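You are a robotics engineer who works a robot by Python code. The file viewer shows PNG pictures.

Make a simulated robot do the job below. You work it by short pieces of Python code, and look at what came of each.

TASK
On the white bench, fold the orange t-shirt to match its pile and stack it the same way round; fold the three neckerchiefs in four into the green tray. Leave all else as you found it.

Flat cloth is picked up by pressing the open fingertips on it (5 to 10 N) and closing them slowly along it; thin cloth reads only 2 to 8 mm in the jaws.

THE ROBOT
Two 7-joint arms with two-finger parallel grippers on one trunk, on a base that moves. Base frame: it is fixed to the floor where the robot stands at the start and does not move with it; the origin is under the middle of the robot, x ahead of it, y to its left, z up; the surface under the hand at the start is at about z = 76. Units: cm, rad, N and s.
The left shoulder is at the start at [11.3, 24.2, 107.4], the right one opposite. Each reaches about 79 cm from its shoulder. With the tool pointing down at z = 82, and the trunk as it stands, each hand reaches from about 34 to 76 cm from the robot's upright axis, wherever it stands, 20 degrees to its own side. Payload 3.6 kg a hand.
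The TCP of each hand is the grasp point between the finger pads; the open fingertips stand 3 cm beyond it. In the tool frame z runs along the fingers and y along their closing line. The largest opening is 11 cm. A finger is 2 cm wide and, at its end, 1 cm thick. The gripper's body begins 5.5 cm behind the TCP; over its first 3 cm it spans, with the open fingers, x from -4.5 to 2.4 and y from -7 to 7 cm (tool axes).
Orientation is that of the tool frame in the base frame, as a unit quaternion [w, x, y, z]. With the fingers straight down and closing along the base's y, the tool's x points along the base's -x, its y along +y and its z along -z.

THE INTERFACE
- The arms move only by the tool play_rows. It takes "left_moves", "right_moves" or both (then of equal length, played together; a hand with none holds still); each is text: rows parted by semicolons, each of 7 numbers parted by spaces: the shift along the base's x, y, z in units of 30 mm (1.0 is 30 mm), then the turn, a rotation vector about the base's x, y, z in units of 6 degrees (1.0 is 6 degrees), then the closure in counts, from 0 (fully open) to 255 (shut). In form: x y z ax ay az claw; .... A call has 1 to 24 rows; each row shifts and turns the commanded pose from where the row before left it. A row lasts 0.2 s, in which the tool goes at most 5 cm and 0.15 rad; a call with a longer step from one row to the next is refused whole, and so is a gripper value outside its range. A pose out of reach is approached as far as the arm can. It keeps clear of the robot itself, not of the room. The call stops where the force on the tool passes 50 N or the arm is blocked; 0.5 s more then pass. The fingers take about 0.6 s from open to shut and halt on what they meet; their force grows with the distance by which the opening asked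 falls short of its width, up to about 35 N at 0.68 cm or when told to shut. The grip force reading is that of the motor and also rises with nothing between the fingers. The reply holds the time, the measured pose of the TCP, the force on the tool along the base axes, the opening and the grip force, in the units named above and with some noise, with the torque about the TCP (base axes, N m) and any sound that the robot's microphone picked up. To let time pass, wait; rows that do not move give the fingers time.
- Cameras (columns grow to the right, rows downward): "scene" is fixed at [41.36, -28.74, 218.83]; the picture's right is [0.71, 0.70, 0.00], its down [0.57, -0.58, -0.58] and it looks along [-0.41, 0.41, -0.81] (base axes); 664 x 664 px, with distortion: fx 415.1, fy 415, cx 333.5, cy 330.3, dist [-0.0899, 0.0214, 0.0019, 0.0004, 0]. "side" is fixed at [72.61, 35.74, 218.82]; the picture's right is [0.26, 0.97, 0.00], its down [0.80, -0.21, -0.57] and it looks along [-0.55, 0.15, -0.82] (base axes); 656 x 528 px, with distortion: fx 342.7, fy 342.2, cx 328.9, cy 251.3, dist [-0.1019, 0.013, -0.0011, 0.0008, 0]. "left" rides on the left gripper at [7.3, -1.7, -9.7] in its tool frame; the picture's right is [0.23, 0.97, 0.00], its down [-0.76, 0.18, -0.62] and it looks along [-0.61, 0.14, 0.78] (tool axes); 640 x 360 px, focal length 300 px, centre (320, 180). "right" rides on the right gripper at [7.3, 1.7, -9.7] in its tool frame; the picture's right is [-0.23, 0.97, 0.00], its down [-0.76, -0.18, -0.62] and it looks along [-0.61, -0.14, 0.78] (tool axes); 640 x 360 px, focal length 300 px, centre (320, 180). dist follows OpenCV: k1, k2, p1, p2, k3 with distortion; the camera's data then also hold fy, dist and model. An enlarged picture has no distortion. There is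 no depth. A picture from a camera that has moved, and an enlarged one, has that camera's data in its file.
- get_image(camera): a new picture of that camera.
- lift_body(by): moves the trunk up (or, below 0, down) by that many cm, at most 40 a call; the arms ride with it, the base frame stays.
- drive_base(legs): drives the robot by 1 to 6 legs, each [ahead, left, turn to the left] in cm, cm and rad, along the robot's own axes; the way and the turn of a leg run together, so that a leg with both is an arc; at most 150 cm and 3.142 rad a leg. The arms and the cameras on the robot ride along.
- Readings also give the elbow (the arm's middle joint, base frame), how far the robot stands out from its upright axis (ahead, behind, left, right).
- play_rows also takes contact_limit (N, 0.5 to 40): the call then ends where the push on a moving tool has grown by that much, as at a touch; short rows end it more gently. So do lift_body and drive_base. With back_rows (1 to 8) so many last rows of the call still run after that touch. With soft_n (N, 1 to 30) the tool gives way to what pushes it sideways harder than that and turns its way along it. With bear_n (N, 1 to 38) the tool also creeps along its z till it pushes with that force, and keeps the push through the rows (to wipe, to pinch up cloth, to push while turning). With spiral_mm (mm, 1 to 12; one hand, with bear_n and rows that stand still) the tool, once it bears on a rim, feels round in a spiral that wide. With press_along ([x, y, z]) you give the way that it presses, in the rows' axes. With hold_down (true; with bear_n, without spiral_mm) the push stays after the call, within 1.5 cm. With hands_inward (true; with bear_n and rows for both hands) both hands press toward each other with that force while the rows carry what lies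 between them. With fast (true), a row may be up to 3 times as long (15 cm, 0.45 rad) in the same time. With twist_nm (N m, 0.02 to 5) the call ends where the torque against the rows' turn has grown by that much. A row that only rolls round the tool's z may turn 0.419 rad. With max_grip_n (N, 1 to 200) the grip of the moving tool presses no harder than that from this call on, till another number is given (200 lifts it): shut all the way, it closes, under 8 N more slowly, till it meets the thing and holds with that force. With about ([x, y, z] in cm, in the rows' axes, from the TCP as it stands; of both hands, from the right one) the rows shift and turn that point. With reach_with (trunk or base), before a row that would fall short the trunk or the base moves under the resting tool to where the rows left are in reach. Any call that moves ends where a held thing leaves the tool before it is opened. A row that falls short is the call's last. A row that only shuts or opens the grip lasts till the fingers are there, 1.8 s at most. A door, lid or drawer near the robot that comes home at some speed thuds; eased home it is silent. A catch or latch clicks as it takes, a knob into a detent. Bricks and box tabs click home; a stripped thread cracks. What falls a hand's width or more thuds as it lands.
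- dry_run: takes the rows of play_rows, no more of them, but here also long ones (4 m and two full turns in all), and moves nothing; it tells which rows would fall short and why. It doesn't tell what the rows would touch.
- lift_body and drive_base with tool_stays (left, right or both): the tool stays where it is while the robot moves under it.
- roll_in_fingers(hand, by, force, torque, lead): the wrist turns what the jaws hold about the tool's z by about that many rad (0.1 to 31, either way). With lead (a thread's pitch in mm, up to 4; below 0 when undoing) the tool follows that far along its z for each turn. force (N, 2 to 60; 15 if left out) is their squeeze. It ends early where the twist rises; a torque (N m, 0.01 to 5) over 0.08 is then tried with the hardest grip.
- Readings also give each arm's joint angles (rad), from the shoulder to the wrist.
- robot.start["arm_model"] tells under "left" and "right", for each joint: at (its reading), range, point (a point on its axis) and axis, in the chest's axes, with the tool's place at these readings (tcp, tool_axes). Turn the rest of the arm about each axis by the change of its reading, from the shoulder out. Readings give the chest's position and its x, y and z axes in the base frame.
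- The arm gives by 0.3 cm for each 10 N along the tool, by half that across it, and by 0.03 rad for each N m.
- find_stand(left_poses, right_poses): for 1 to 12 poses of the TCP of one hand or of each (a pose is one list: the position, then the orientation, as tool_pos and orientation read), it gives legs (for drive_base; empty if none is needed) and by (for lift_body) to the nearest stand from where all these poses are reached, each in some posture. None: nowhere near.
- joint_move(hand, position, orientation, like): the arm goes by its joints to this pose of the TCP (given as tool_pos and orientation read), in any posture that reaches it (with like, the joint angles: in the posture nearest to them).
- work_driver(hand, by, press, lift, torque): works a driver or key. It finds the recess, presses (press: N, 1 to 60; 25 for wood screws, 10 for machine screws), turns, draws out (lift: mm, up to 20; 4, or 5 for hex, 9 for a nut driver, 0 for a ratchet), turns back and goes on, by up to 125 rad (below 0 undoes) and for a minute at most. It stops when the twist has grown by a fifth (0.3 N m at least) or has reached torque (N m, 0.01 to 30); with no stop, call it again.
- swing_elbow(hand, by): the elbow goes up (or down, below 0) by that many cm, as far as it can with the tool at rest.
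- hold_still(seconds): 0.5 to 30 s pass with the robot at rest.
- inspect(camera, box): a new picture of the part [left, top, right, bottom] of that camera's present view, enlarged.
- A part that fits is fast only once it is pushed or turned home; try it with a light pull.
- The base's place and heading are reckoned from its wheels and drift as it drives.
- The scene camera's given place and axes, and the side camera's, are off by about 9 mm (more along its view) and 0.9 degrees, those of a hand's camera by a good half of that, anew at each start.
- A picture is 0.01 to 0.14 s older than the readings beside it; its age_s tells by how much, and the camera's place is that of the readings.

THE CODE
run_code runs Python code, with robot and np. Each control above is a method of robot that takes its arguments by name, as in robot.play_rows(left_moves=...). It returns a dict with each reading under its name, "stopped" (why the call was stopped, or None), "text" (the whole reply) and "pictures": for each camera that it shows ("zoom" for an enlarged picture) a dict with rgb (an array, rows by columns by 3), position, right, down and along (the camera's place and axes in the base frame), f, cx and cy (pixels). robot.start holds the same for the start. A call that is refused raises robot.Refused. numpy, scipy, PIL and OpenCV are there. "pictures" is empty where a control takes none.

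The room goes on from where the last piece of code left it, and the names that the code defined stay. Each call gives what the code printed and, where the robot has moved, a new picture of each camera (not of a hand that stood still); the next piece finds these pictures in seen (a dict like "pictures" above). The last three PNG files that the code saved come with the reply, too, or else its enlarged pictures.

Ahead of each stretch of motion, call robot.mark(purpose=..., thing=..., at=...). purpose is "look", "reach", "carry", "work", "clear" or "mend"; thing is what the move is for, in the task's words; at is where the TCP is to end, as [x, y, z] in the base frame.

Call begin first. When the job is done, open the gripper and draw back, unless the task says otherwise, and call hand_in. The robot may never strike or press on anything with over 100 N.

Request:
begin()

```text
The code runs in /workdir/runs/start0.
t: 0.0
left_tool_pos: [37.09, 17.79, 96.29]
left_orientation: [-0.004, -0.004, 1.0, -0.001]
left_contact_force: [0.0, 0.0, 0.0]
left_ft_torque: [0.0, 0.0, 0.0]
left_opening: 11.0
left_grip_force: 0.0
left_joint angles: [-0.454, 2.384, 0.962, 2.381, 2.442, -1.419, 1.756]
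left_elbow: [28.61, 43.9, 124.6]
right_tool_pos: [46.83, -11.08, 92.37]
right_orientation: [-0.001, -0.005, 1.0, 0.0]
right_contact_force: [0.0, 0.0, 0.0]
right_ft_torque: [0.0, 0.0, 0.0]
right_opening: 11.0
right_grip_force: 0.1
right_joint angles: [2.14, 0.562, -1.796, 1.972, -1.873, 1.703, -2.307]
right_elbow: [38.09, -38.39, 115.21]
trunk travel left (down, up): [-19.2, 57.1]
robot x, y, heading: [-0.11, -0.1, -0.005]
stands out: [53.0, 27.0, 51.0, 45.0]
chest position: [9.45, -0.0, 107.89]
chest axes: [[0.9653, 0.0, -0.261], [0.0, 1.0, 0.0], [0.261, 0.0, 0.9653]]
at 0 s; pictures: scene, right, left, side
```

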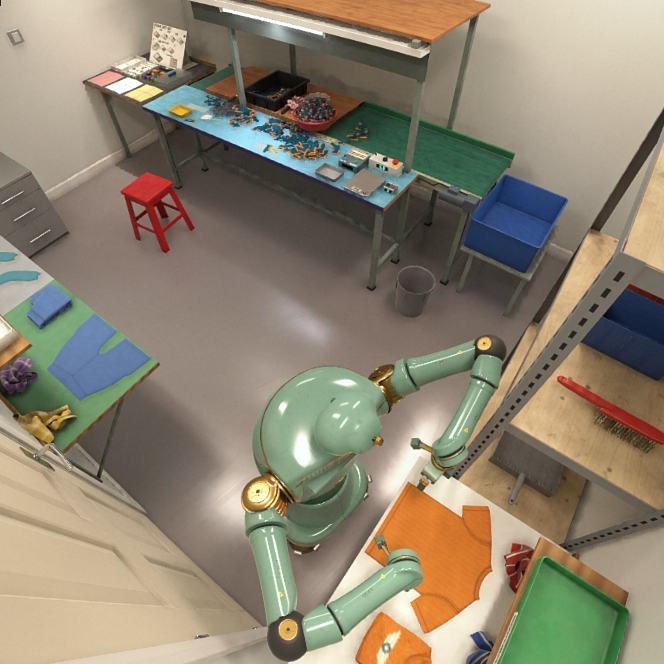

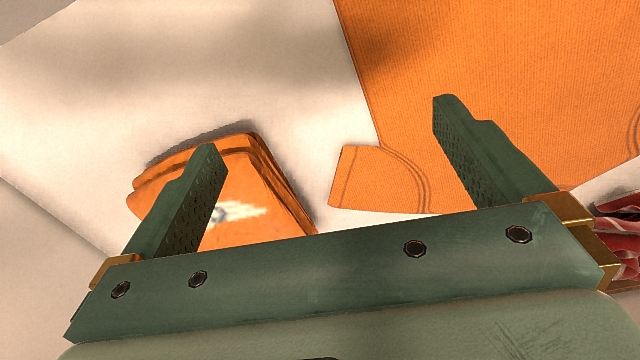

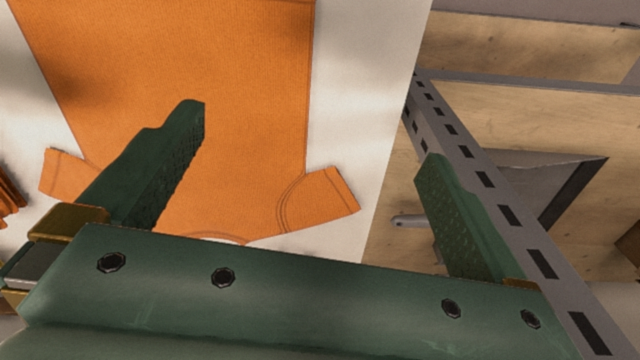

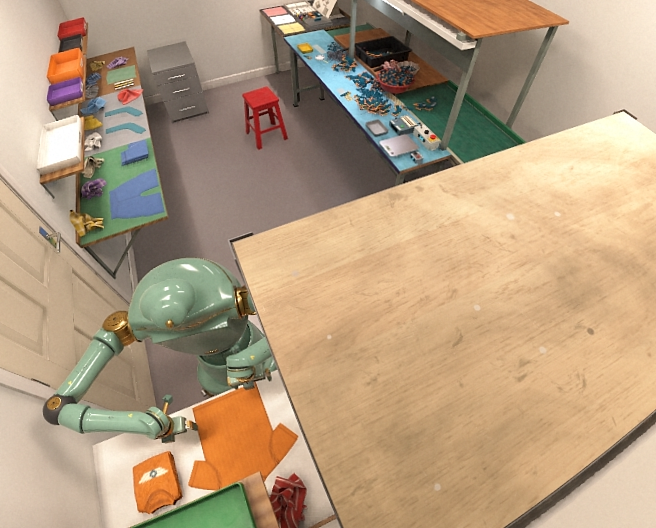

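```python
print(robot.start.keys())
for k,v in robot.start.items():
    if k not in('pictures','text'): print(k, v)
for c,p in robot.start['pictures'].items():
    print(c,{k:v for k,v in p.items() if k!='rgb'})
from PIL import Image
r=robot.inspect(camera='scene',box=[330,430,664,664]); Image.fromarray(r['pictures']['zoom']['rgb']).save('a.png'); print(r['text'])
r=robot.inspect(camera='side',box=[80,360,350,528]); Image.fromarray(r['pictures']['zoom']['rgb']).save('b.png'); print(r['text'])
```

```text
dict_keys(['stopped', 'text', 't', 'left_tool_pos', 'left_orientation', 'left_contact_force', 'left_ft_torque', 'left_opening', 'left_grip_force', 'left_joint angles', 'left_elbow', 'right_tool_pos', 'right_orientation', 'right_contact_force', 'right_ft_torque', 'right_opening', 'right_grip_force', 'right_joint angles', 'right_elbow', 'trunk travel left (down, up)', 'robot x, y, heading', 'stands out', 'chest position', 'chest axes', 'pictures', 'arm_model'])
stopped None
t 0.0
left_tool_pos [37.09, 17.79, 96.29]
left_orientation [-0.004, -0.004, 1.0, -0.001]
left_contact_force [0.0, 0.0, 0.0]
left_ft_torque [0.0, 0.0, 0.0]
left_opening 11.0
left_grip_force 0.0
left_joint angles [-0.454, 2.384, 0.962, 2.381, 2.442, -1.419, 1.756]
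left_elbow [28.61, 43.9, 124.6]
right_tool_pos [46.83, -11.08, 92.37]
right_orientation [-0.001, -0.005, 1.0, 0.0]
right_contact_force [0.0, 0.0, 0.0]
right_ft_torque [0.0, 0.0, 0.0]
right_opening 11.0
right_grip_force 0.1
right_joint angles [2.14, 0.562, -1.796, 1.972, -1.873, 1.703, -2.307]
right_elbow [38.09, -38.39, 115.21]
trunk travel left (down, up) [-19.2, 57.1]
robot x, y, heading [-0.11, -0.1, -0.005]
stands out [53.0, 27.0, 51.0, 45.0]
chest position [9.45, -0.0, 107.89]
chest axes [[0.9653, 0.0, -0.261], [0.0, 1.0, 0.0], [0.261, 0.0, 0.9653]]
arm_model {'left': {'at': [-0.45396, 2.38464, 0.96098, 2.38028, 2.44241, -1.41808, 1.7565], 'range': [[-1.15192, 2.96706], [-0.40143, 2.56563], [-2.56563, 2.56563], [0.03491, 2.51327], [-2.86234, 2.86234], [-2.86234, 2.86234], [-3.00197, 3.00197]], 'point': [[1.93, 17.36, 0.01], [1.93, 24.17, 0.01], [4.91, 30.59, 6.13], [14.08, 43.85, 21.15], [19.04, 35.61, 20.26], [24.82, 17.82, 14.44], [26.21, 17.81, 9.12]], 'axis': [[0.0, -1.0, 0.0], [0.899, 0.0, -0.438], [-0.3184, -0.6867, -0.6535], [0.5646, 0.4164, -0.7126], [-0.2948, 0.9082, 0.2972], [-0.9513, 0.1547, 0.2667], [-0.2543, 0.0021, 0.9671]], 'slides': [False, False, False, False, False, False, False], 'tcp': [29.65, 17.78, -3.93], 'tool_axes': [[-0.9671, -0.0072, -0.2543], [-0.0065, 1.0, -0.0038], [0.2543, -0.0021, -0.9671]]}, 'right': {'at': [2.13995, 0.56269, -1.79647, 1.97187, -1.87291, 1.70344, -2.30715], 'range': [[-1.15192, 2.96706], [-0.40143, 2.56563], [-2.56563, 2.56563], [0.03491, 2.51327], [-2.86234, 2.86234], [-2.86234, 2.86234], [-3.00197, 3.00197]], 'point': [[1.93, -17.37, 0.01], [1.93, -24.18, 0.01], [8.59, -29.17, 4.28], [25.77, -38.42, 14.52], [30.5, -30.0, 14.99], [35.12, -11.05, 13.16], [36.55, -11.06, 7.85]], 'axis': [[0.0, -1.0, 0.0], [0.5395, 0.0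, -0.842], [0.7122, -0.5335, 0.4563], [-0.4253, 0.1893, 0.8851], [0.2361, 0.9672, -0.0934], [-0.4947, 0.575, -0.6517], [0.2602, -0.0006, -0.9656]], 'slides': [False, False, False, False, False, False, False], 'tcp': [40.07, -11.07, -5.19], 'tool_axes': [[-0.9655, -0.0097, -0.2602], [-0.0092, 1.0, -0.0031], [0.2602, -0.0006, -0.9656]]}}
scene {'position': array([ 41.36, -28.74, 218.83]), 'right': array([0.7101, 0.7041, 0.    ]), 'down': array([ 0.5731, -0.5779, -0.581 ]), 'along': array([-0.4091,  0.4125, -0.8139]), 'f': 415.1, 'cx': 333.5, 'cy': 330.3, 'fy': 415.0, 'dist': array([-0.0899,  0.0214,  0.0019,  0.0004,  0.    ]), 'model': 'radial', 'age_s': 0.055}
right {'position': array([ 39.52,  -9.4 , 102.23]), 'right': array([ 0.2184,  0.9759, -0.0013]), 'down': array([ 0.7636, -0.1701,  0.6229]), 'along': array([ 0.6077, -0.137 , -0.7823]), 'f': 299.6, 'cx': 320.0, 'cy': 180.0, 'age_s': 0.039}
left {'position': array([ 29.88,  16.03, 106.11]), 'right': array([-0.2338,  0.9723, -0.0011]), 'down': array([0.7645, 0.1845, 0.6176]), 'along': array([ 0.6007,  0.1435, -0.7865]), 'f': 299.6, 'cx': 320.0, 'cy': 180.0, 'age_s': 0.043}
side {'position': array([ 72.61,  35.74, 218.82]), 'right': array([0.2602, 0.9655, 0.    ]), 'down': array([ 0.795 , -0.2142, -0.5676]), 'along': array([-0.548 ,  0.1477, -0.8233]), 'f': 342.7, 'cx': 328.9, 'cy': 251.3, 'fy': 342.2, 'dist': array([-0.1019,  0.013 , -0.0011,  0.0008,  0.    ]), 'model': 'radial', 'age_s': 0.089}
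1.82 times; it has an f, cx and cy of its own
2.12 times; it has an f, cx and cy of its own
at 0 s; pictures: a.png, b.png
```

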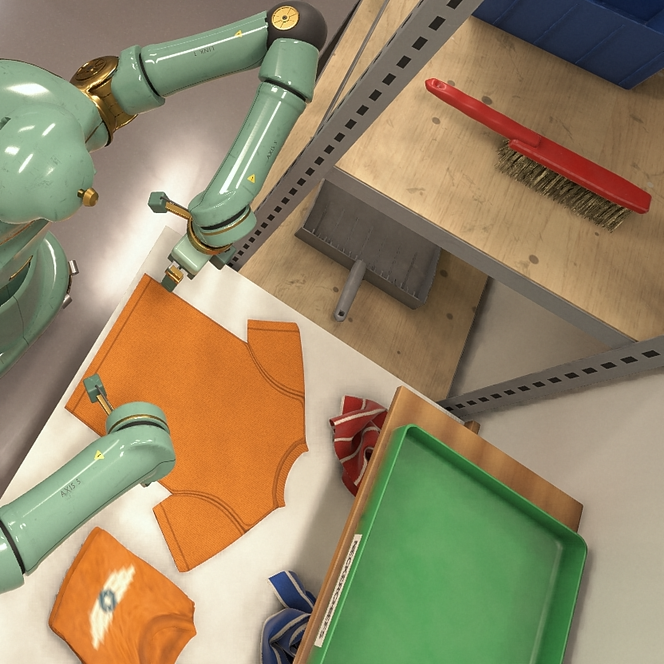

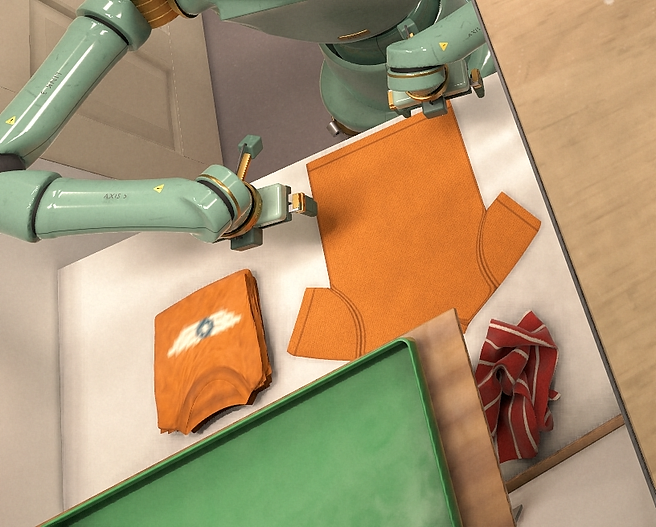

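```python
import cv2, os
from scipy.spatial.transform import Rotation as R
def proj(p, P):
    P=np.asarray(P,float); d=P-np.array(p['position'])
    x=d@np.array(p['right']); y=d@np.array(p['down']); z=d@np.array(p['along'])
    a=x/z; b=y/z
    if 'dist' in p and p['dist'] is not None:
        k1,k2,p1,p2,k3=p['dist']; r2=a*a+b*b; s=1+k1*r2+k2*r2**2+k3*r2**3
        a,b=a*s+2*p1*a*b+p2*(r2+2*a*a), b*s+p1*(r2+2*b*b)+2*p2*a*b
    u=p['f']*a+p['cx']; v=p.get('fy',p['f'])*b+p['cy']
    u=np.where(z>1,u,-1e4); v=np.where(z>1,v,-1e4)
    return np.stack([u,v],-1)
def ray(p,u,v):
    a=(u-p['cx'])/p['f']; b=(v-p['cy'])/p.get('fy',p['f'])
    if 'dist' in p and p['dist'] is not None:
        o=cv2.undistortPoints(np.array([[[a,b]]],float),np.eye(3),np.array(p['dist'],float))[0,0]; a,b=o
    d=a*np.array(p['right'])+b*np.array(p['down'])+np.array(p['along'])
    return np.array(p['position']),d/np.linalg.norm(d)
def onz(p,u,v,z=76.0):
    o,d=ray(p,u,v); return o+d*(z-o[2])/d[2]
def tri(*obs):
    A=np.zeros((3,3)); b=np.zeros(3); rs=[]
    for p,u,v in obs:
        o,d=ray(p,u,v); M=np.eye(3)-np.outer(d,d); A+=M; b+=M@o; rs.append((o,M))
    X=np.linalg.solve(A,b); return X,[round(float(np.linalg.norm(M@(X-o))),2) for o,M in rs]
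def ortho(p,x0,x1,y0,y1,z=76.0,s=10,grid=5,name=None):
    # up = +x, left = +y
    W=int((y1-y0)*s); H=int((x1-x0)*s)
    yy=y1-(np.arange(W)+.5)/s; xx=x1-(np.arange(H)+.5)/s
    Y,X=np.meshgrid(yy,xx)
    uv=proj(p,np.stack([X,Y,np.full_like(X,z)],-1)).astype(np.float32)
    im=cv2.remap(np.ascontiguousarray(p['rgb']),uv[...,0],uv[...,1],cv2.INTER_CUBIC)
    if grid:
        ov=im.copy()
        for x in np.arange(np.ceil(x0/grid)*grid,x1,grid):
            r_=int((x1-x)*s); cv2.line(ov,(0,r_),(W,r_),(0,255,255),1)
        for y in np.arange(np.ceil(y0/grid)*grid,y1,grid):
            c=int((y1-y)*s); cv2.line(ov,(c,0),(c,H),(0,255,255),1)
        im=cv2.addWeighted(im,.75,ov,.25,0)
        for x in np.arange(np.ceil(x0/grid)*grid,x1,grid):
            cv2.putText(im,'%g'%x,(2,int((x1-x)*s)+4),0,.4,(0,0,255),1)
        for y in np.arange(np.ceil(y0/grid)*grid,y1,grid):
            cv2.putText(im,'%g'%y,(int((y1-y)*s)-10,12),0,.4,(0,0,255),1)
    if name: Image.fromarray(im).save(name)
    return im
def zoom(cam,box,name=None):
    r=robot.inspect(camera=cam,box=[int(b) for b in box]); p=r['pictures']['zoom']
    if name: Image.fromarray(p['rgb']).save(name)
    return p
S0=robot.start['pictures']
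zs=zoom('scene',[330,430,664,664]); zd=zoom('side',[80,360,350,528])
print({k:v for k,v in zs.items() if k!='rgb'})
ortho(zs,20,95,-60,45,s=9,name='a.png'); ortho(zd,20,95,-60,45,s=9,name='b.png')
ortho(S0['right'],20,95,-60,45,s=9,name='c.png')
```

```text
{'position': array([ 41.36, -28.74, 218.83]), 'right': array([0.7101, 0.7041, 0.    ]), 'down': array([ 0.5731, -0.5779, -0.581 ]), 'along': array([-0.4091,  0.4125, -0.8139]), 'f': 757.3, 'cx': 6.8, 'cy': -6.2, 'age_s': 0.055}
at 0 s; pictures: a.png, b.png, c.png
```

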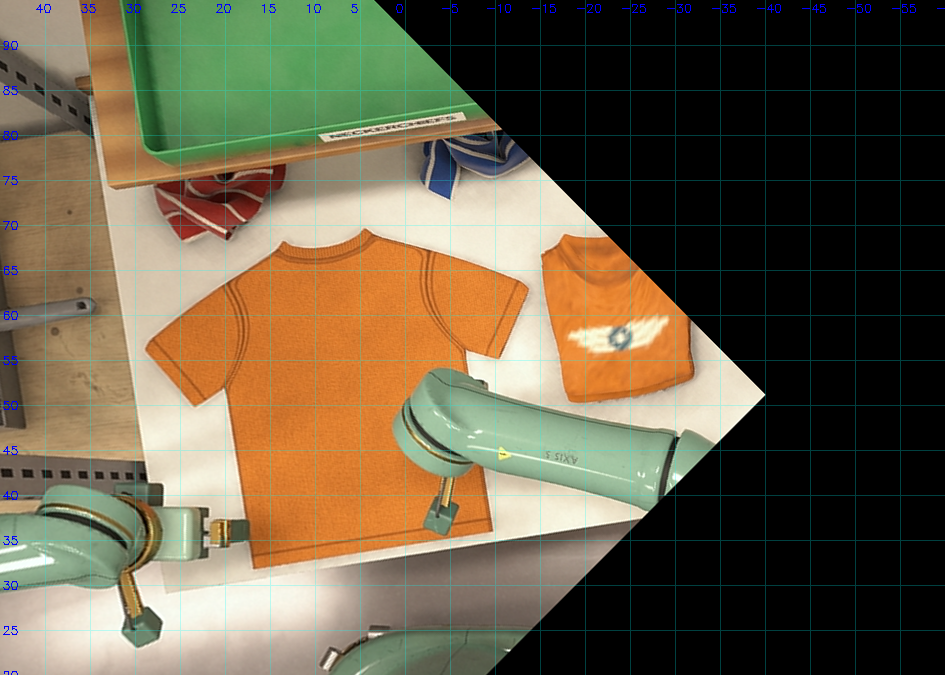

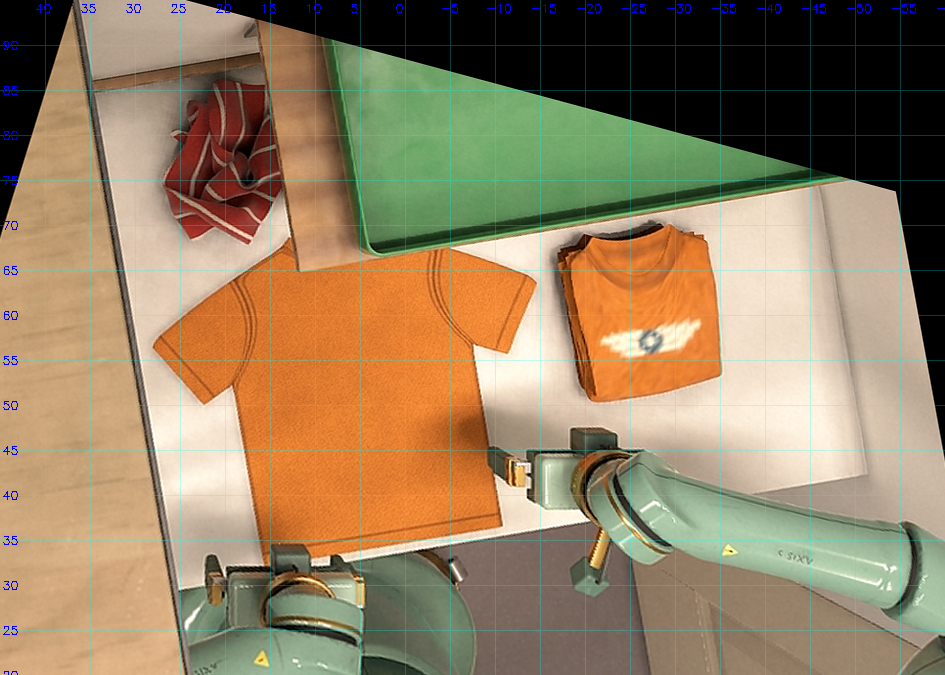

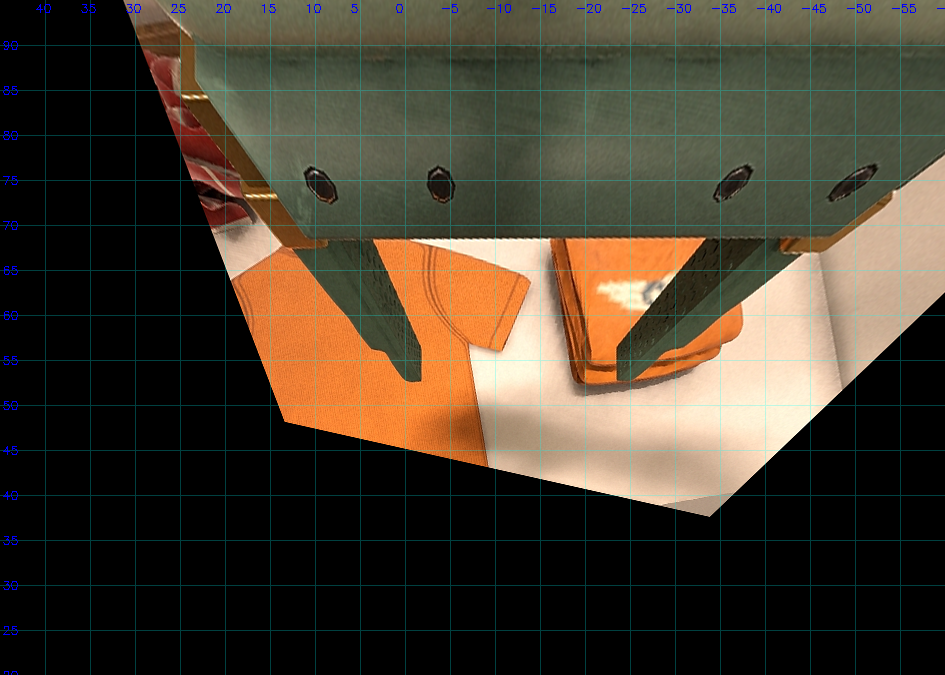

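```python
print('shelf corner',tri((zs,400,387),(zd,456,309)))
print('tray corner',tri((zs,409,425),(zd,410,338)))
print('shirt hem R',tri((zs,65,407),(zd,307,164)))
print('sleeve L a',tri((zs,248,320),(zd,502,193)),tri((zs,299,323),(zd,541,224)))
print('sleeve R ',tri((zs,153,508),(zd,305,288)),tri((zs,182,571),(zd,288,352)))
print('pile logo',tri((zs,108,600),(zd,205,328)))
p1=zoom('scene',[345,600,445,664],'a.png')
p2=zoom('side',[120,440,200,528],'b.png')
p3=zoom('right',[110,90,350,270],'c.png')
```

```text
shelf corner (array([ 66.67099591,  17.8259806 , 109.93385968]), [0.23, 0.23])
tray corner (array([ 68.36574711,  12.93326929, 114.37234139]), [0.16, 0.16])
shirt hem R (array([ 36.53894308, -10.00228161,  77.28006706]), [0.46, 0.46])
sleeve L a (array([50.20642844, 22.66559148, 77.2923243 ]), [0.39, 0.39]) (array([56.72753185, 28.26790917, 78.01402313]), [0.35, 0.35])
sleeve R  (array([ 55.49621177, -10.73416313,  77.74219157]), [0.51, 0.51]) (array([ 63.43078706, -13.73873816,  77.25270128]), [0.48, 0.48])
pile logo (array([ 57.29717975, -24.26366622,  82.16166104]), [0.54, 0.54])
at 0 s; pictures: a.png, b.png, c.png
```

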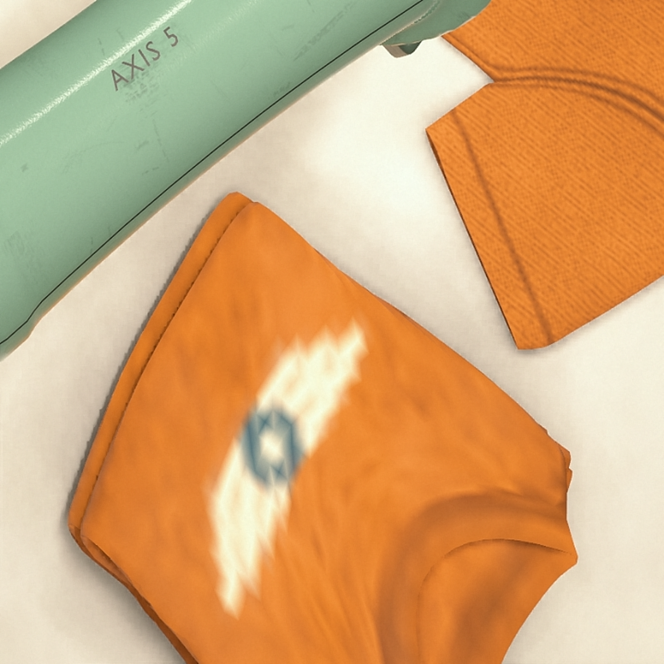

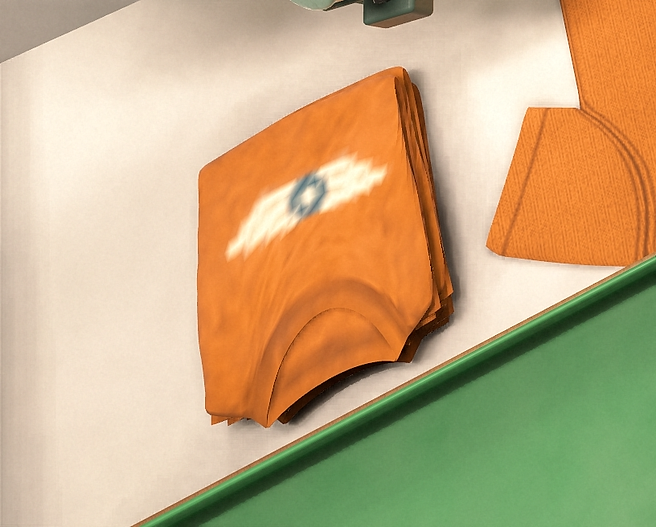

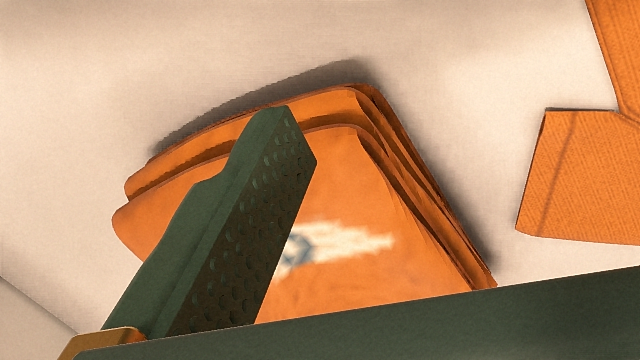

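```python
p4=zoom('scene',[450,520,664,664],'a.png')
p5=zoom('side',[20,10,220,260],'b.png')
p6=zoom('side',[230,440,350,528],'c.png')
```

```text
at 0 s; pictures: a.png, b.png, c.png
```

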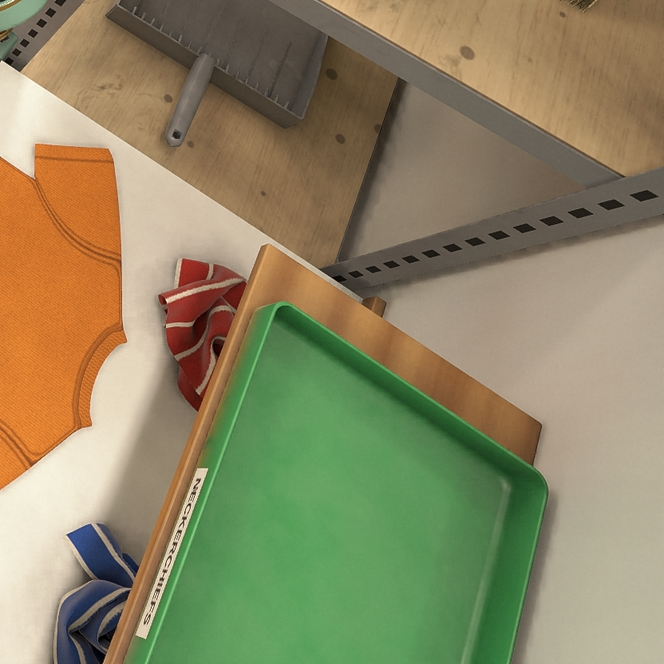

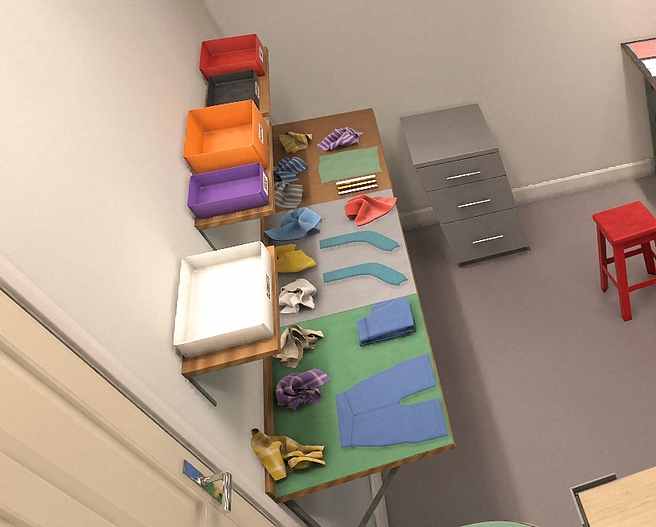

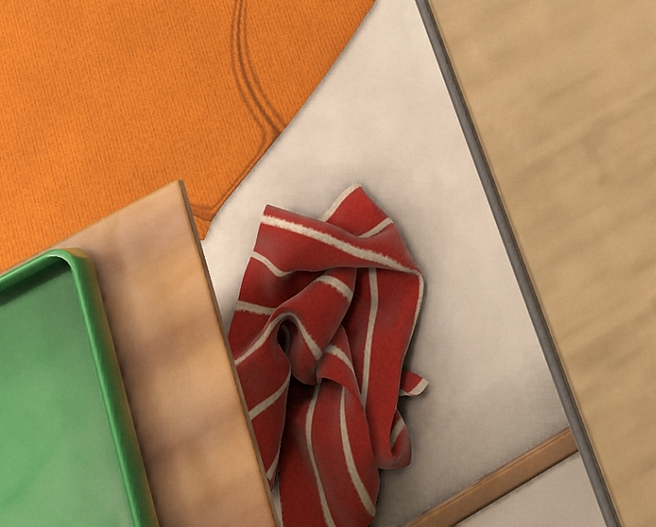

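```python
q1=zoom('scene',[380,220,664,504],'a.png')
q2=zoom('side',[0,230,300,528],'b.png')
q3=zoom('scene',[100,380,400,664],'c.png')
for q in (q1,q2,q3): print(q['f'],q['cx'],q['cy'])
```

```text
901.7 -101.2 259.5
505.1 614.7 34.1
857.4 519.3 -89.5
at 0 s; pictures: a.png, b.png, c.png
```

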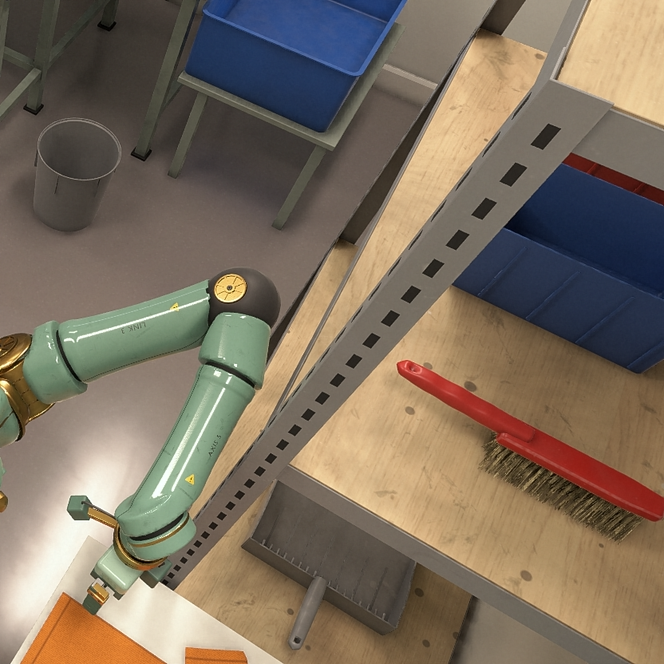

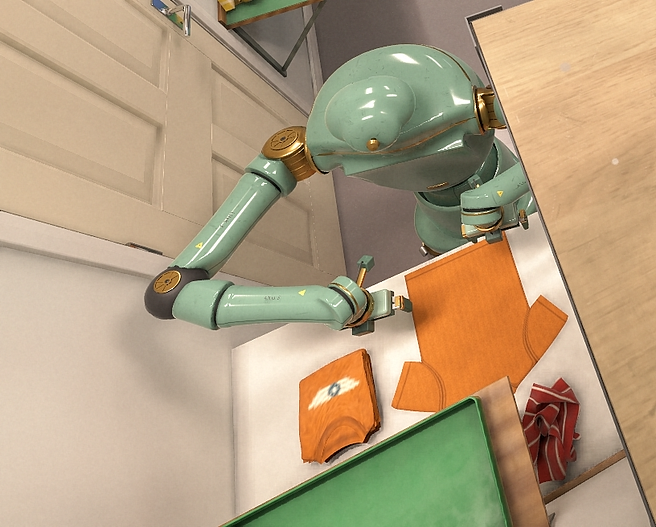

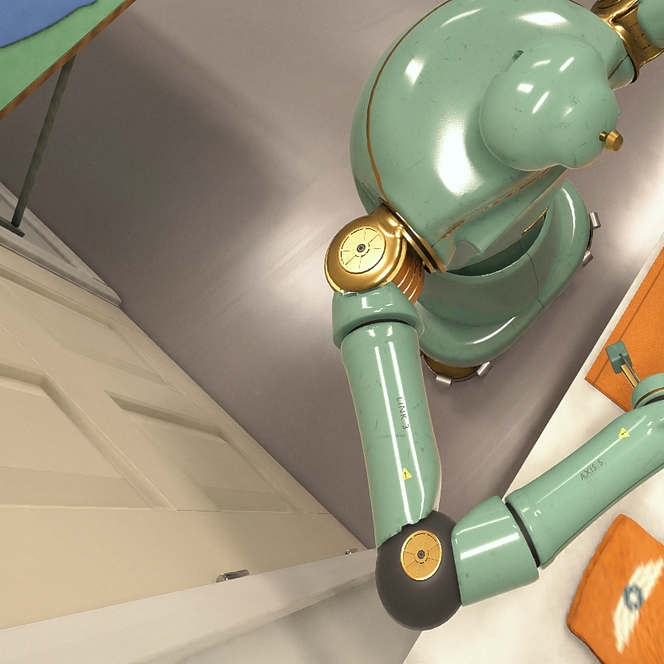

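```python
print('rack top corner',tri((q1,541,78),(q2,467,17)), tri((q1,553,80),(q2,470,21)))
# bench front edge & sides
fl=onz(zs,167,226,77); fr=onz(zd,58,268,77); print(fl,fr)
for p,pts in ((zs,[(167,226),(0,503),(440,405)]),(zd,[(58,268),(62,505),(300,161),(510,480),(624,414)]),(S0['left'],[(432,0),(362,262)])):
    print([np.round(onz(p,*x,76.5),1) for x in pts])
# post in left camera: vertical planes
def vplane(p,a,b):
    o,d1=ray(p,*a); o,d2=ray(p,*b); n=np.cross(d1,d2); n/=np.linalg.norm(n); return o,n
print(vplane(S0['left'],(415,72),(640,350)))
print(vplane(S0['left'],(403,110),(560,360)))
print(vplane(q1,(541,78),(215,520)))
print('shelf back corner', onz(p4,541,425,109.9), onz(p4,266,243,109.9), onz(p4,104,660,109.9))
print('tray', onz(p4,272,300,114.3),onz(p4,549,478,114.3),onz(p4,515,660,114.3),onz(p4,128,660,114.3), onz(q2,222,527,114.3),onz(q2,478,396,114.3))
print('rack shelf', onz(q1,290,466,109), onz(q1,290,466,100))
print('door bottom', onz(q3,121,306,0), onz(q3,375,552,0))
```

```text
rack top corner (array([ 40.41915876,  29.52134746, 179.29301105]), [0.16, 0.16]) (array([ 41.03121571,  29.7659585 , 179.36108536]), [0.16, 0.16])
[29.47034685 26.19566938 77.        ] [ 42.33160363 -50.71431025  77.        ]
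[array([29.4, 26.4, 76.5]), array([ 37.8, -26.7,  76.5]), array([80.2, 34.5, 76.5])]
[array([ 42.2, -51. ,  76.5]), array([ 73.6, -46. ,  76.5]), array([ 35.9, -11.6,  76.5]), array([87.8, 16.8, 76.5]), array([84.9, 34.9, 76.5])]
[array([31.3, 26.2, 76.5]), array([67.1, 31.9, 76.5])]
(array([ 29.88,  16.03, 106.11]), array([ 0.85597496, -0.51678286,  0.01556737]))
(array([ 29.88,  16.03, 106.11]), array([ 0.771945  , -0.63413642,  0.04440623]))
(array([ 41.36, -28.74, 218.83]), array([-0.99920216, -0.03318455, -0.02222232]))
shelf back corner [ 88.13514613  21.55030276 109.9       ] [ 66.41218496  18.16324372 109.9       ] [ 71.31178659 -14.82568555 109.9       ]
tray [ 67.74323087  12.83344395 114.3       ] [ 87.93711704  16.61420611 114.3       ] [ 90.21424923   4.55463812 114.3       ] [ 71.27638771 -14.22320768 114.3       ] [ 74.54530449 -25.88362081 114.3       ] [ 68.46232449  13.04478737 114.3       ]
rack shelf [ 44.86516461  39.18215603 109.        ] [ 45.15239471  44.74802514 100.        ]
door bottom [-54.63735983 -65.38177385   0.        ] [ 23.86542073 -52.99251894   0.        ]
at 0 s; pictures: none, as the robot has not moved
```

```python
import time
TH=np.radians(9.1)
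RB=R.from_euler('z',TH); MB=RB.as_matrix()
def W(p): return np.asarray(p,float)@MB.T   # bench->base
def B(p): return np.asarray(p,float)@MB     # base->bench
def camB(p):
    q=dict(p)
    for k in('position','right','down','along'): q[k]=B(p[k])
    return q
AM=robot.start['arm_model']
def fk(h,q):
    m=AM[h]; Rm=np.eye(3); t=np.zeros(3); pts=[]; axs=[]
    for i in range(7):
        p=np.array(m['point'][i]); a=np.array(m['axis'][i]); a=a/np.linalg.norm(a)
        pts.append(Rm@p+t); axs.append(Rm@a)
        Ri=R.from_rotvec(a*(q[i]-m['at'][i])).as_matrix()
        t=t+Rm@(p-Ri@p); Rm=Rm@Ri
    return Rm@np.array(m['tcp'])+t, Rm@np.array(m['tool_axes']).T, np.array(pts), np.array(axs)
st=robot.start
C0=np.array(st['chest position']); CA=np.array(st['chest axes']).T
for h in('left','right'):
    t,Rt,pts,axs=fk(h,st[h+'_joint angles'])
    print(h,C0+CA@t,(CA@Rt).round(2)); print(B(C0+pts@CA.T).round(1))
    t,Rt,pts,axs=fk(h,np.zeros(7)); print('zero',t.round(1),pts.round(1),axs.round(2),Rt.round(2))
r=robot.dry_run(right_moves='3 0 -3 0 0 0 0'); print(r)
r=robot.dry_run(left_moves='15 -10 -3 0 0 0 0'); print(r['text'])
ortho(camB(zs),28,92,-60,26,z=76.3,s=11,name='a.png'); ortho(camB(zd),28,92,-60,26,z=76.3,s=11,name='b.png');ortho(camB(S0['left']),28,92,-60,26,z=76.3,s=11,name='c.png')
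```

```text
left [37.03744412 17.78448214 96.37152434] [[-1.   -0.01 -0.01]
 [-0.01  1.   -0.  ]
 [ 0.01 -0.   -1.  ]]
[[ 13.9  15.4 107.4]
 [ 15.   22.1 107.4]
 [ 20.4  27.7 112.5]
 [ 35.1  38.8 124.6]
 [ 38.3  29.9 122.5]
 [ 39.5  11.7 115.4]
 [ 39.5  11.7 109.9]]
zero [  2.   24.2 -79. ] [[  1.9  17.4   0. ]
 [  1.9  24.2   0. ]
 [  1.9  24.2  -9.3]
 [  4.9  24.2 -31.2]
 [  2.   24.2 -40.4]
 [  2.   24.2 -60. ]
 [  2.   24.2 -65.5]] [[ 0.   -1.    0.  ]
 [ 1.    0.    0.  ]
 [-0.   -0.    1.  ]
 [-0.   -1.   -0.  ]
 [-0.    0.    1.  ]
 [-0.   -0.87  0.5 ]
 [-0.    0.    1.  ]] [[-1.  0.  0.]
 [ 0.  1. -0.]
 [-0.  0. -1.]]
right [ 46.77174325 -11.03423481  92.43387394] [[-1.   -0.01 -0.  ]
 [-0.01  1.   -0.  ]
 [ 0.   -0.   -1.  ]]
[[  8.4 -18.9 107.4]
 [  7.3 -25.7 107.4]
 [ 14.  -31.8 109.8]
 [ 31.6 -43.9 115.2]
 [ 37.5 -36.4 114.4]
 [ 44.4 -18.3 111.4]
 [ 44.4 -18.3 105.9]]
zero [  2.  -24.2 -79. ] [[  1.9 -17.4   0. ]
 [  1.9 -24.2   0. ]
 [  1.9 -24.2  -9.3]
 [  4.9 -24.2 -31.2]
 [  2.  -24.2 -40.4]
 [  2.  -24.2 -60. ]
 [  2.  -24.2 -65.5]] [[ 0.   -1.    0.  ]
 [-1.    0.   -0.  ]
 [ 0.   -0.   -1.  ]
 [ 0.   -1.    0.  ]
 [ 0.   -0.   -1.  ]
 [ 0.   -0.87 -0.5 ]
 [ 0.   -0.   -1.  ]] [[-1.  0.  0.]
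 [ 0.  1. -0.]
 [-0. -0. -1.]]
{'stopped': None, 'text': 'every row is in reach', 'every row is in reach': '', 'pictures': {}}
left hand would fall short: row 1 (row 1: joint 1, 2 at its end (1 is at the shoulder); short by 42.5 cm and 0.0 rad; no clear posture reaches the last pose from here; it does with the base 21.2 cm ahead and -21.2 to the left; with reach_with the robot looks for a place from which the rows are in reach)
at 0 s; pictures: scene, side, a.png, b.png, c.png
```

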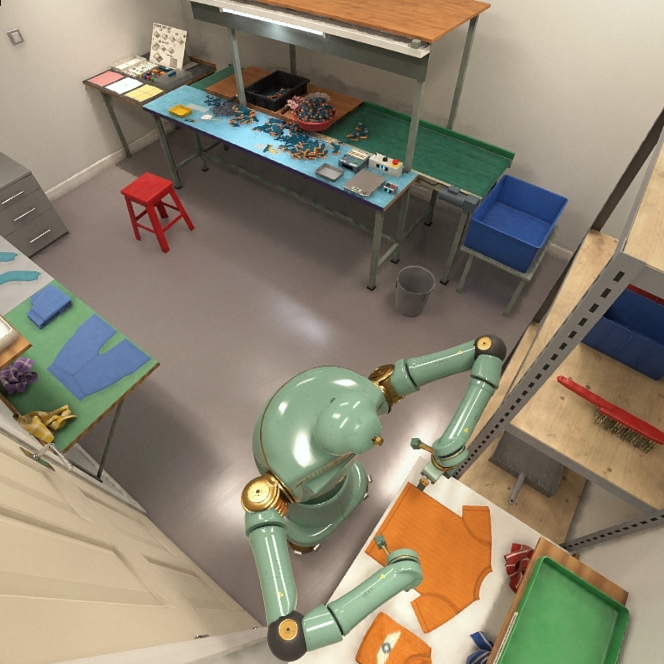

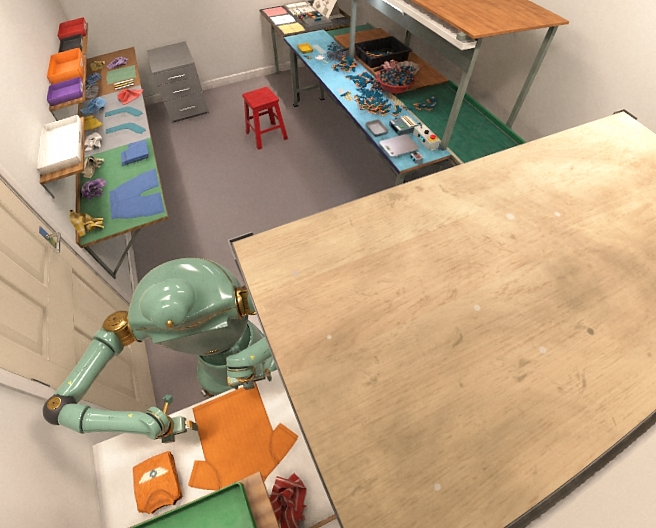

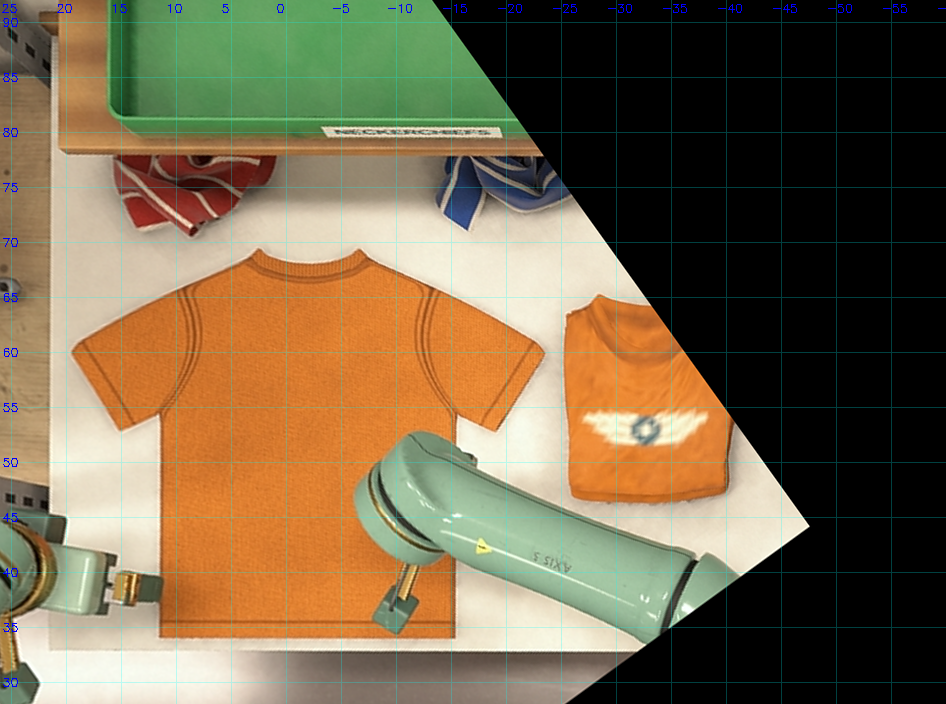

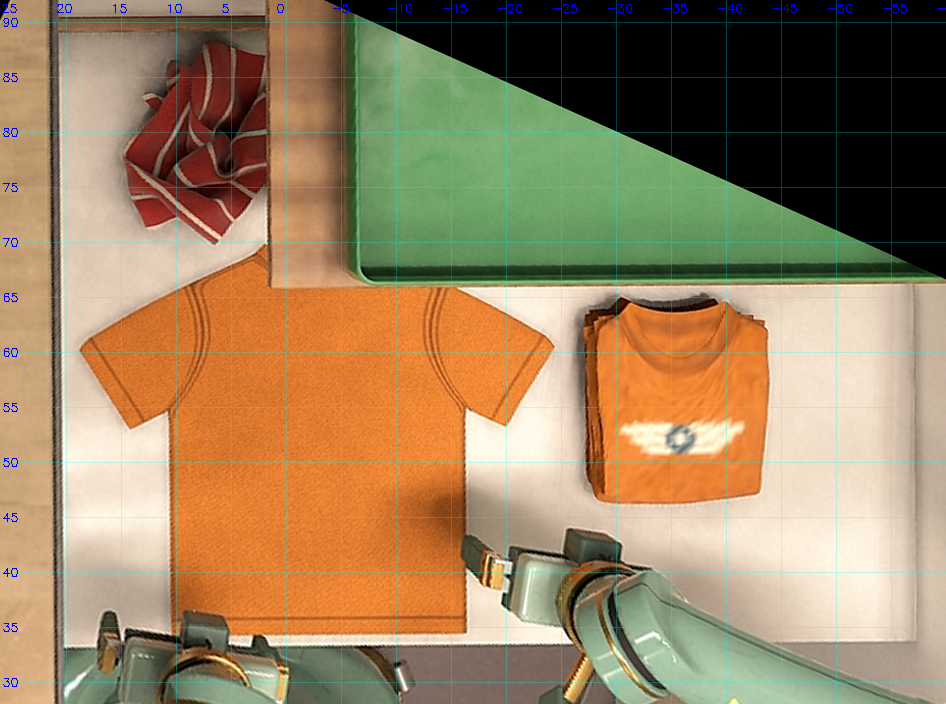

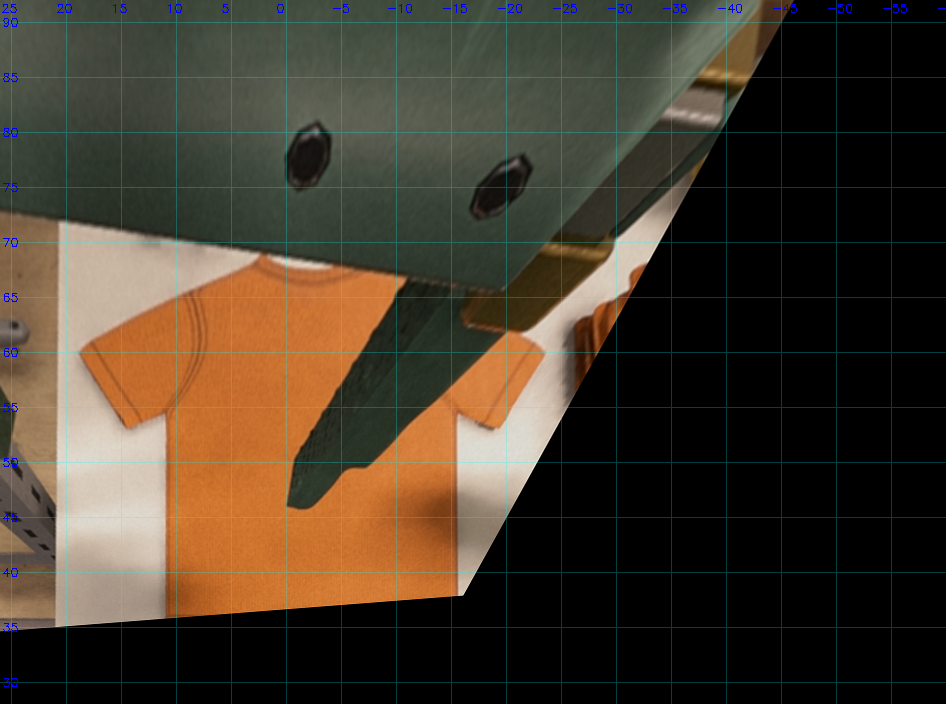

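```python
def rot(a,t): 
    a=np.asarray(a,float); return R.from_rotvec(a/np.linalg.norm(a)*t).as_matrix()
AX={'left':np.array([[0,-1,0],[1,0,0],[0,0,1],[0,-1,0],[0,0,1],[0,-.866,.5],[0,0,1.]]),
    'right':np.array([[0,-1,0],[-1,0,0],[0,0,-1],[0,-1,0],[0,0,-1],[0,-.866,-.5],[0,0,-1.]])}
SH={'left':np.array([1.93,24.17,0]),'right':np.array([1.93,-24.17,0])}
RNG=np.array(AM['left']['range']); T0=np.diag([-1.,1,-1])
va=np.array([3.0,0,-31.2]); vb=np.array([-3.0,0,-28.8])
def wrap(a): return (a+np.pi)%(2*np.pi)-np.pi
def ik(h,p,Rt,phi):
    """p,Rt in chest frame; phi: 0 elbow down, +90 outward, 180 up. returns list of q"""
    s=1 if h=='left' else -1
    w=p-19.0*Rt[:,2]-SH[h]; d=np.linalg.norm(w); la,lb=np.linalg.norm(va),np.linalg.norm(vb)
    c=(d*d-la*la-lb*lb)/(2*la*lb)
    if abs(c)>1: return []
    q4=np.arccos(c)+np.arctan2(3,31.2)+np.arctan2(3,28.8)
    R4=rot([0,-1,0],q4); w0=va+R4@vb
    n0=w0/np.linalg.norm(w0); e0=va-n0*(va@n0); e0/=np.linalg.norm(e0)
    n=w/d; dn=np.array([0.26,0,-0.965]); dn=dn-n*(dn@n); dn/=np.linalg.norm(dn); out=np.cross(n,dn)*s
    e=np.cos(phi)*dn+np.sin(phi)*out
    R3=np.stack([n,e,np.cross(n,e)],1)@np.stack([n0,e0,np.cross(n0,e0)],1).T
    a,b,g=R.from_matrix(R3).as_euler('YXZ'); res=[]
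    Rw=(R3@R4).T@Rt@T0.T
    cz=np.clip(Rw[2,2],-1,1); c6=(cz-.25)/.75
    if c6<-1: return []
    for (a_,b_,g_) in((a,b,g),(a+np.pi,np.pi-b,g+np.pi)):
        q1=wrap(-a_); q1=q1+2*np.pi if q1<-2.2 else q1
        q2=wrap(s*b_); q3=wrap(s*g_)
        for sg in(1,-1):
            q6=sg*np.arccos(np.clip(c6,-1,1)); R6=rot(AX[h][5],q6)
            t5=np.arctan2(Rw[1,2],Rw[0,2])-np.arctan2(R6[1,2],R6[0,2])
            R7=(rot([0,0,1],t5)@R6).T@Rw; t7=np.arctan2(R7[1,0],R7[0,0])
            res.append(np.array([q1,q2,q3,q4,wrap(s*t5),q6,wrap(s*t7)]))
    return res
def margin(q): return np.minimum(q-RNG[:,0],RNG[:,1]-q).min()
def chest_in_bench(u0,v0,psi,cx=9.55,cz=107.9,pitch=0.264):
    Rz=rot([0,0,1],psi); return np.array([u0,v0,0])+Rz@np.array([cx,0,cz]), Rz@rot([0,1,0],pitch)
def boxd(P,lo,hi):
    d=np.maximum(np.maximum(np.array(lo)-P,P-np.array(hi)),0); return np.linalg.norm(d,axis=-1)
def spheres(h,q,ch):
    t,Rt,pts,axs=fk(h,q); c,A=ch
    S_=c+A@pts[1]; E=c+A@pts[3]; Wr=c+A@pts[5]; T=c+A@t; Rb=A@Rt
    L=[(S_+(E-S_)*k,5.2) for k in np.linspace(.3,.85,4)]+[(E,6.2)]+[(E+(Wr-E)*k,4.8) for k in np.linspace(.2,.85,5)]+[(Wr,5.8),(Wr+Rb[:,2]*5.5,4.6)]
    sy=-1.7 if h=='left' else 1.7
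    L+=[(T+Rb@np.array([-1,y,-7.5]),3.4) for y in(-4.2,0,4.2)]+[(T+Rb@np.array([7.6,sy,-10.2]),2.2)]
    return np.array([l[0] for l in L]),np.array([l[1] for l in L])
def clear(h,q,ch):
    P,r=spheres(h,q,ch)
    d={'post':(boxd(P,[44.3,22.4,0],[49,27,180])-r).min(),
       'rackshelf':(boxd(P,[44.3,22.4,122],[90,150,180])-r).min(),
       'wall':(P[:,1]+56-r).min(),
       'shelf':(boxd(P,[68.3,-57,106],[92,7.6,114.5])-r).min(),
       'table':(boxd(P,[33.3,-57,70],[90,22,76.3])-r).min()}
    return d
def Rdown(yaw=0,lean_u=0,lean_v=0):
    # yaw about z (deg); lean_u: fingers point toward +u; lean_v: fingers point toward +v
    return rot([0,1,0],-np.radians(lean_u))@rot([1,0,0],np.radians(lean_v))@rot([0,0,1],np.radians(yaw))@T0
def scan(h,p,Rt,ch,br=0,show=True):
    c,A=ch; out=[]
    for ph in range(-30,211,15):
        sols=ik(h,A.T@(np.array(p,float)-c),A.T@Rt,np.radians(ph))
        s=''
        for k,q in enumerate(sols):
            if k//2==br and margin(q)>0.05:
                s+='+-'[k%2]; d=clear(h,q,ch); m=min(d.values())
        if s: out.append('%d%s:%.0f'%(ph,s,m))
    if show: print(h,p,' '.join(out))
    return out
ch0=(B(C0),MB.T@CA)
for h in('left','right'):
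    q=np.array(st[h+'_joint angles']); t,Rt,_,_=fk(h,q)
    best=min(((np.abs(s-q).max(),ph,s) for ph in range(0,360) for s in ik(h,t,Rt,np.radians(ph))),key=lambda x:x[0]); print(h,best,clear(h,q,ch0))
for v0 in(-10,-14):
  for (cx,cz,pi,u0) in((9.55,107.9,.264,0),(5,125,.1,5)):
    print('---',v0,cz)
    ch=chest_in_bench(u0,v0,0,cx,cz,pi)
    scan('left',[57,16,79],Rdown(0,10,0),ch); scan('left',[57,-6,79],Rdown(0,10,0),ch); scan('left',[35.5,-14,79],Rdown(),ch)
    scan('right',[35.5,10,79],Rdown(),ch); scan('right',[35.5,0,79],Rdown(),ch);scan('right',[57,-21,79],Rdown(0,10,0),ch); scan('right',[57,2,79],Rdown(0,10,0),ch); scan('right',[50,-35,84],Rdown(),ch)
```

```text
left (np.float64(0.006553839549041429), 119, array([-0.45639004,  2.37904783,  0.96683827,  2.38666968,  2.44045231,
       -1.42327516,  1.76255384])) {'post': np.float64(1.749522309904906), 'rackshelf': np.float64(2.4281252923055803), 'wall': np.float64(60.00637099094005), 'shelf': np.float64(23.30223873685732), 'table': np.float64(24.15719718261247)}
right (np.float64(0.006044239719961597), 104, array([ 2.14348328,  0.5647912 , -1.79851257,  1.97804424, -1.87059017,
        1.69985412, -2.30307837])) {'post': np.float64(33.284987115584606), 'rackshelf': np.float64(36.229103348840276), 'wall': np.float64(5.853173654377517), 'shelf': np.float64(18.060772451848397), 'table': np.float64(20.23294989095165)}
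--- -10 107.9
left [57, 16, 79] 30+-:-2 45-:-3 60-:-4 75+-:-4 90+-:-5 105+-:-5 120+-:-5
left [57, -6, 79] 0+-:2 15+-:2 30-:4 45-:3 60-:0 75+-:-2 90+-:-3 105+-:-2 120+-:-1 135+-:2
left [35.5, -14, 79] 60-:4 75+-:2 90+-:3 105+-:4 120+-:7 135+-:7 150+-:7
right [35.5, 10, 79] 
right [35.5, 0, 79] 45-:5 60-:7 75+-:7 90+-:7 105+-:7 120+-:7 135+-:7
right [57, -21, 79] -15+-:2 0+-:1 15+-:1 30+-:3 45-:6 60-:6 75+-:4 90+-:4 105+-:5 120+-:7 135+-:7
right [57, 2, 79] 45-:7 60-:7 75+-:7 90+-:7 105+-:7 120+-:7
right [50, -35, 84] 60-:-5 75+-:-7 90+-:-8 105+-:-7 120+-:-5
--- -10 125
left [57, 16, 79] -30+-:2 -15+-:2 0+-:2 15+-:1 30-:-1 45-:-2 60-:-3 75+-:-3 90+-:-4 105+-:-5 120+-:-5 135+-:-5
left [57, -6, 79] -15+-:7 0-:7 15-:7 30-:7 45-:6 60+-:4 75+-:2 90+-:2 105+-:2 120+-:4
left [35.5, -14, 79] -30-:7 -15-:7 0+-:7 15+-:7 30-:7 45-:7 60+-:5 75+-:5 90+-:7 105+-:7 120+-:7
right [35.5, 10, 79] 
right [35.5, 0, 79] -15-:7 0+-:7 15+-:7 30-:7 45-:7 60+-:7 75+-:7 90+-:7 105+-:7
right [57, -21, 79] -15+-:7 0+-:7 15-:7 30-:7 45-:7 60-:7 75+-:7 90+-:7 105+-:7 120+-:7
right [57, 2, 79] 
right [50, -35, 84] -15+-:12 0+-:12 15+-:10 30+-:5 45-:1 60-:-3 75+-:-5 90+-:-6 105+-:-5 120+-:-3
--- -14 107.9
left [57, 16, 79] -30+-:2 15+-:1 30+-:-1 45-:-2 60-:-3 75-:-4 90+-:-4 105+-:-4 120+-:-5
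left [57, -6, 79] 0+-:2 15+-:2 30+-:3 45-:5 60-:1 75+-:-1 90+-:-2 105+-:-2 120+-:0 135+-:3
left [35.5, -14, 79] 60-:5 75+-:3 90+-:3 105+-:4 120+-:7 135+-:7 150+-:7
right [35.5, 10, 79] 
right [35.5, 0, 79] 45-:6 60-:7 75+-:7 90+-:7 105+-:7 120+-:7
right [57, -21, 79] 0+-:2 15+-:2 30+-:4 45-:7 60-:5 75+-:3 90+-:3 105+-:4 120+-:6 135+-:7
right [57, 2, 79] 
right [50, -35, 84] 60-:-7 75+-:-9 90+-:-10 105+-:-9 120+-:-6
--- -14 125
left [57, 16, 79] -30+-:2 -15+-:2 0+-:2 15+-:2 30-:0 45-:-1 60-:-2 75+-:-2 90+-:-4 105+-:-5 120+-:-4 135+-:-4
left [57, -6, 79] -15+-:7 0-:7 15-:7 30-:7 45-:7 60-:5 75+-:3 90+-:2 105+-:3 120+-:5
left [35.5, -14, 79] -30+-:7 -15-:7 0-:7 15+-:7 30-:7 45-:7 60-:6 75+-:5 90+-:6 105+-:7 120+-:7
right [35.5, 10, 79] 
right [35.5, 0, 79] 0+-:7 15-:7 30-:7 45-:7 60+-:7 75+-:7
right [57, -21, 79] -15+-:7 0-:7 15-:7 30-:7 45-:7 60-:7 75+-:7 90+-:7 105+-:7 120+-:7
right [57, 2, 79] 
right [50, -35, 84] -15+-:12 0+-:12 15+-:7 30+-:2 45-:-2 60-:-5 75+-:-7 90+-:-7 105+-:-6 120+-:-4
at 0 s; pictures: none, as the robot has not moved
```

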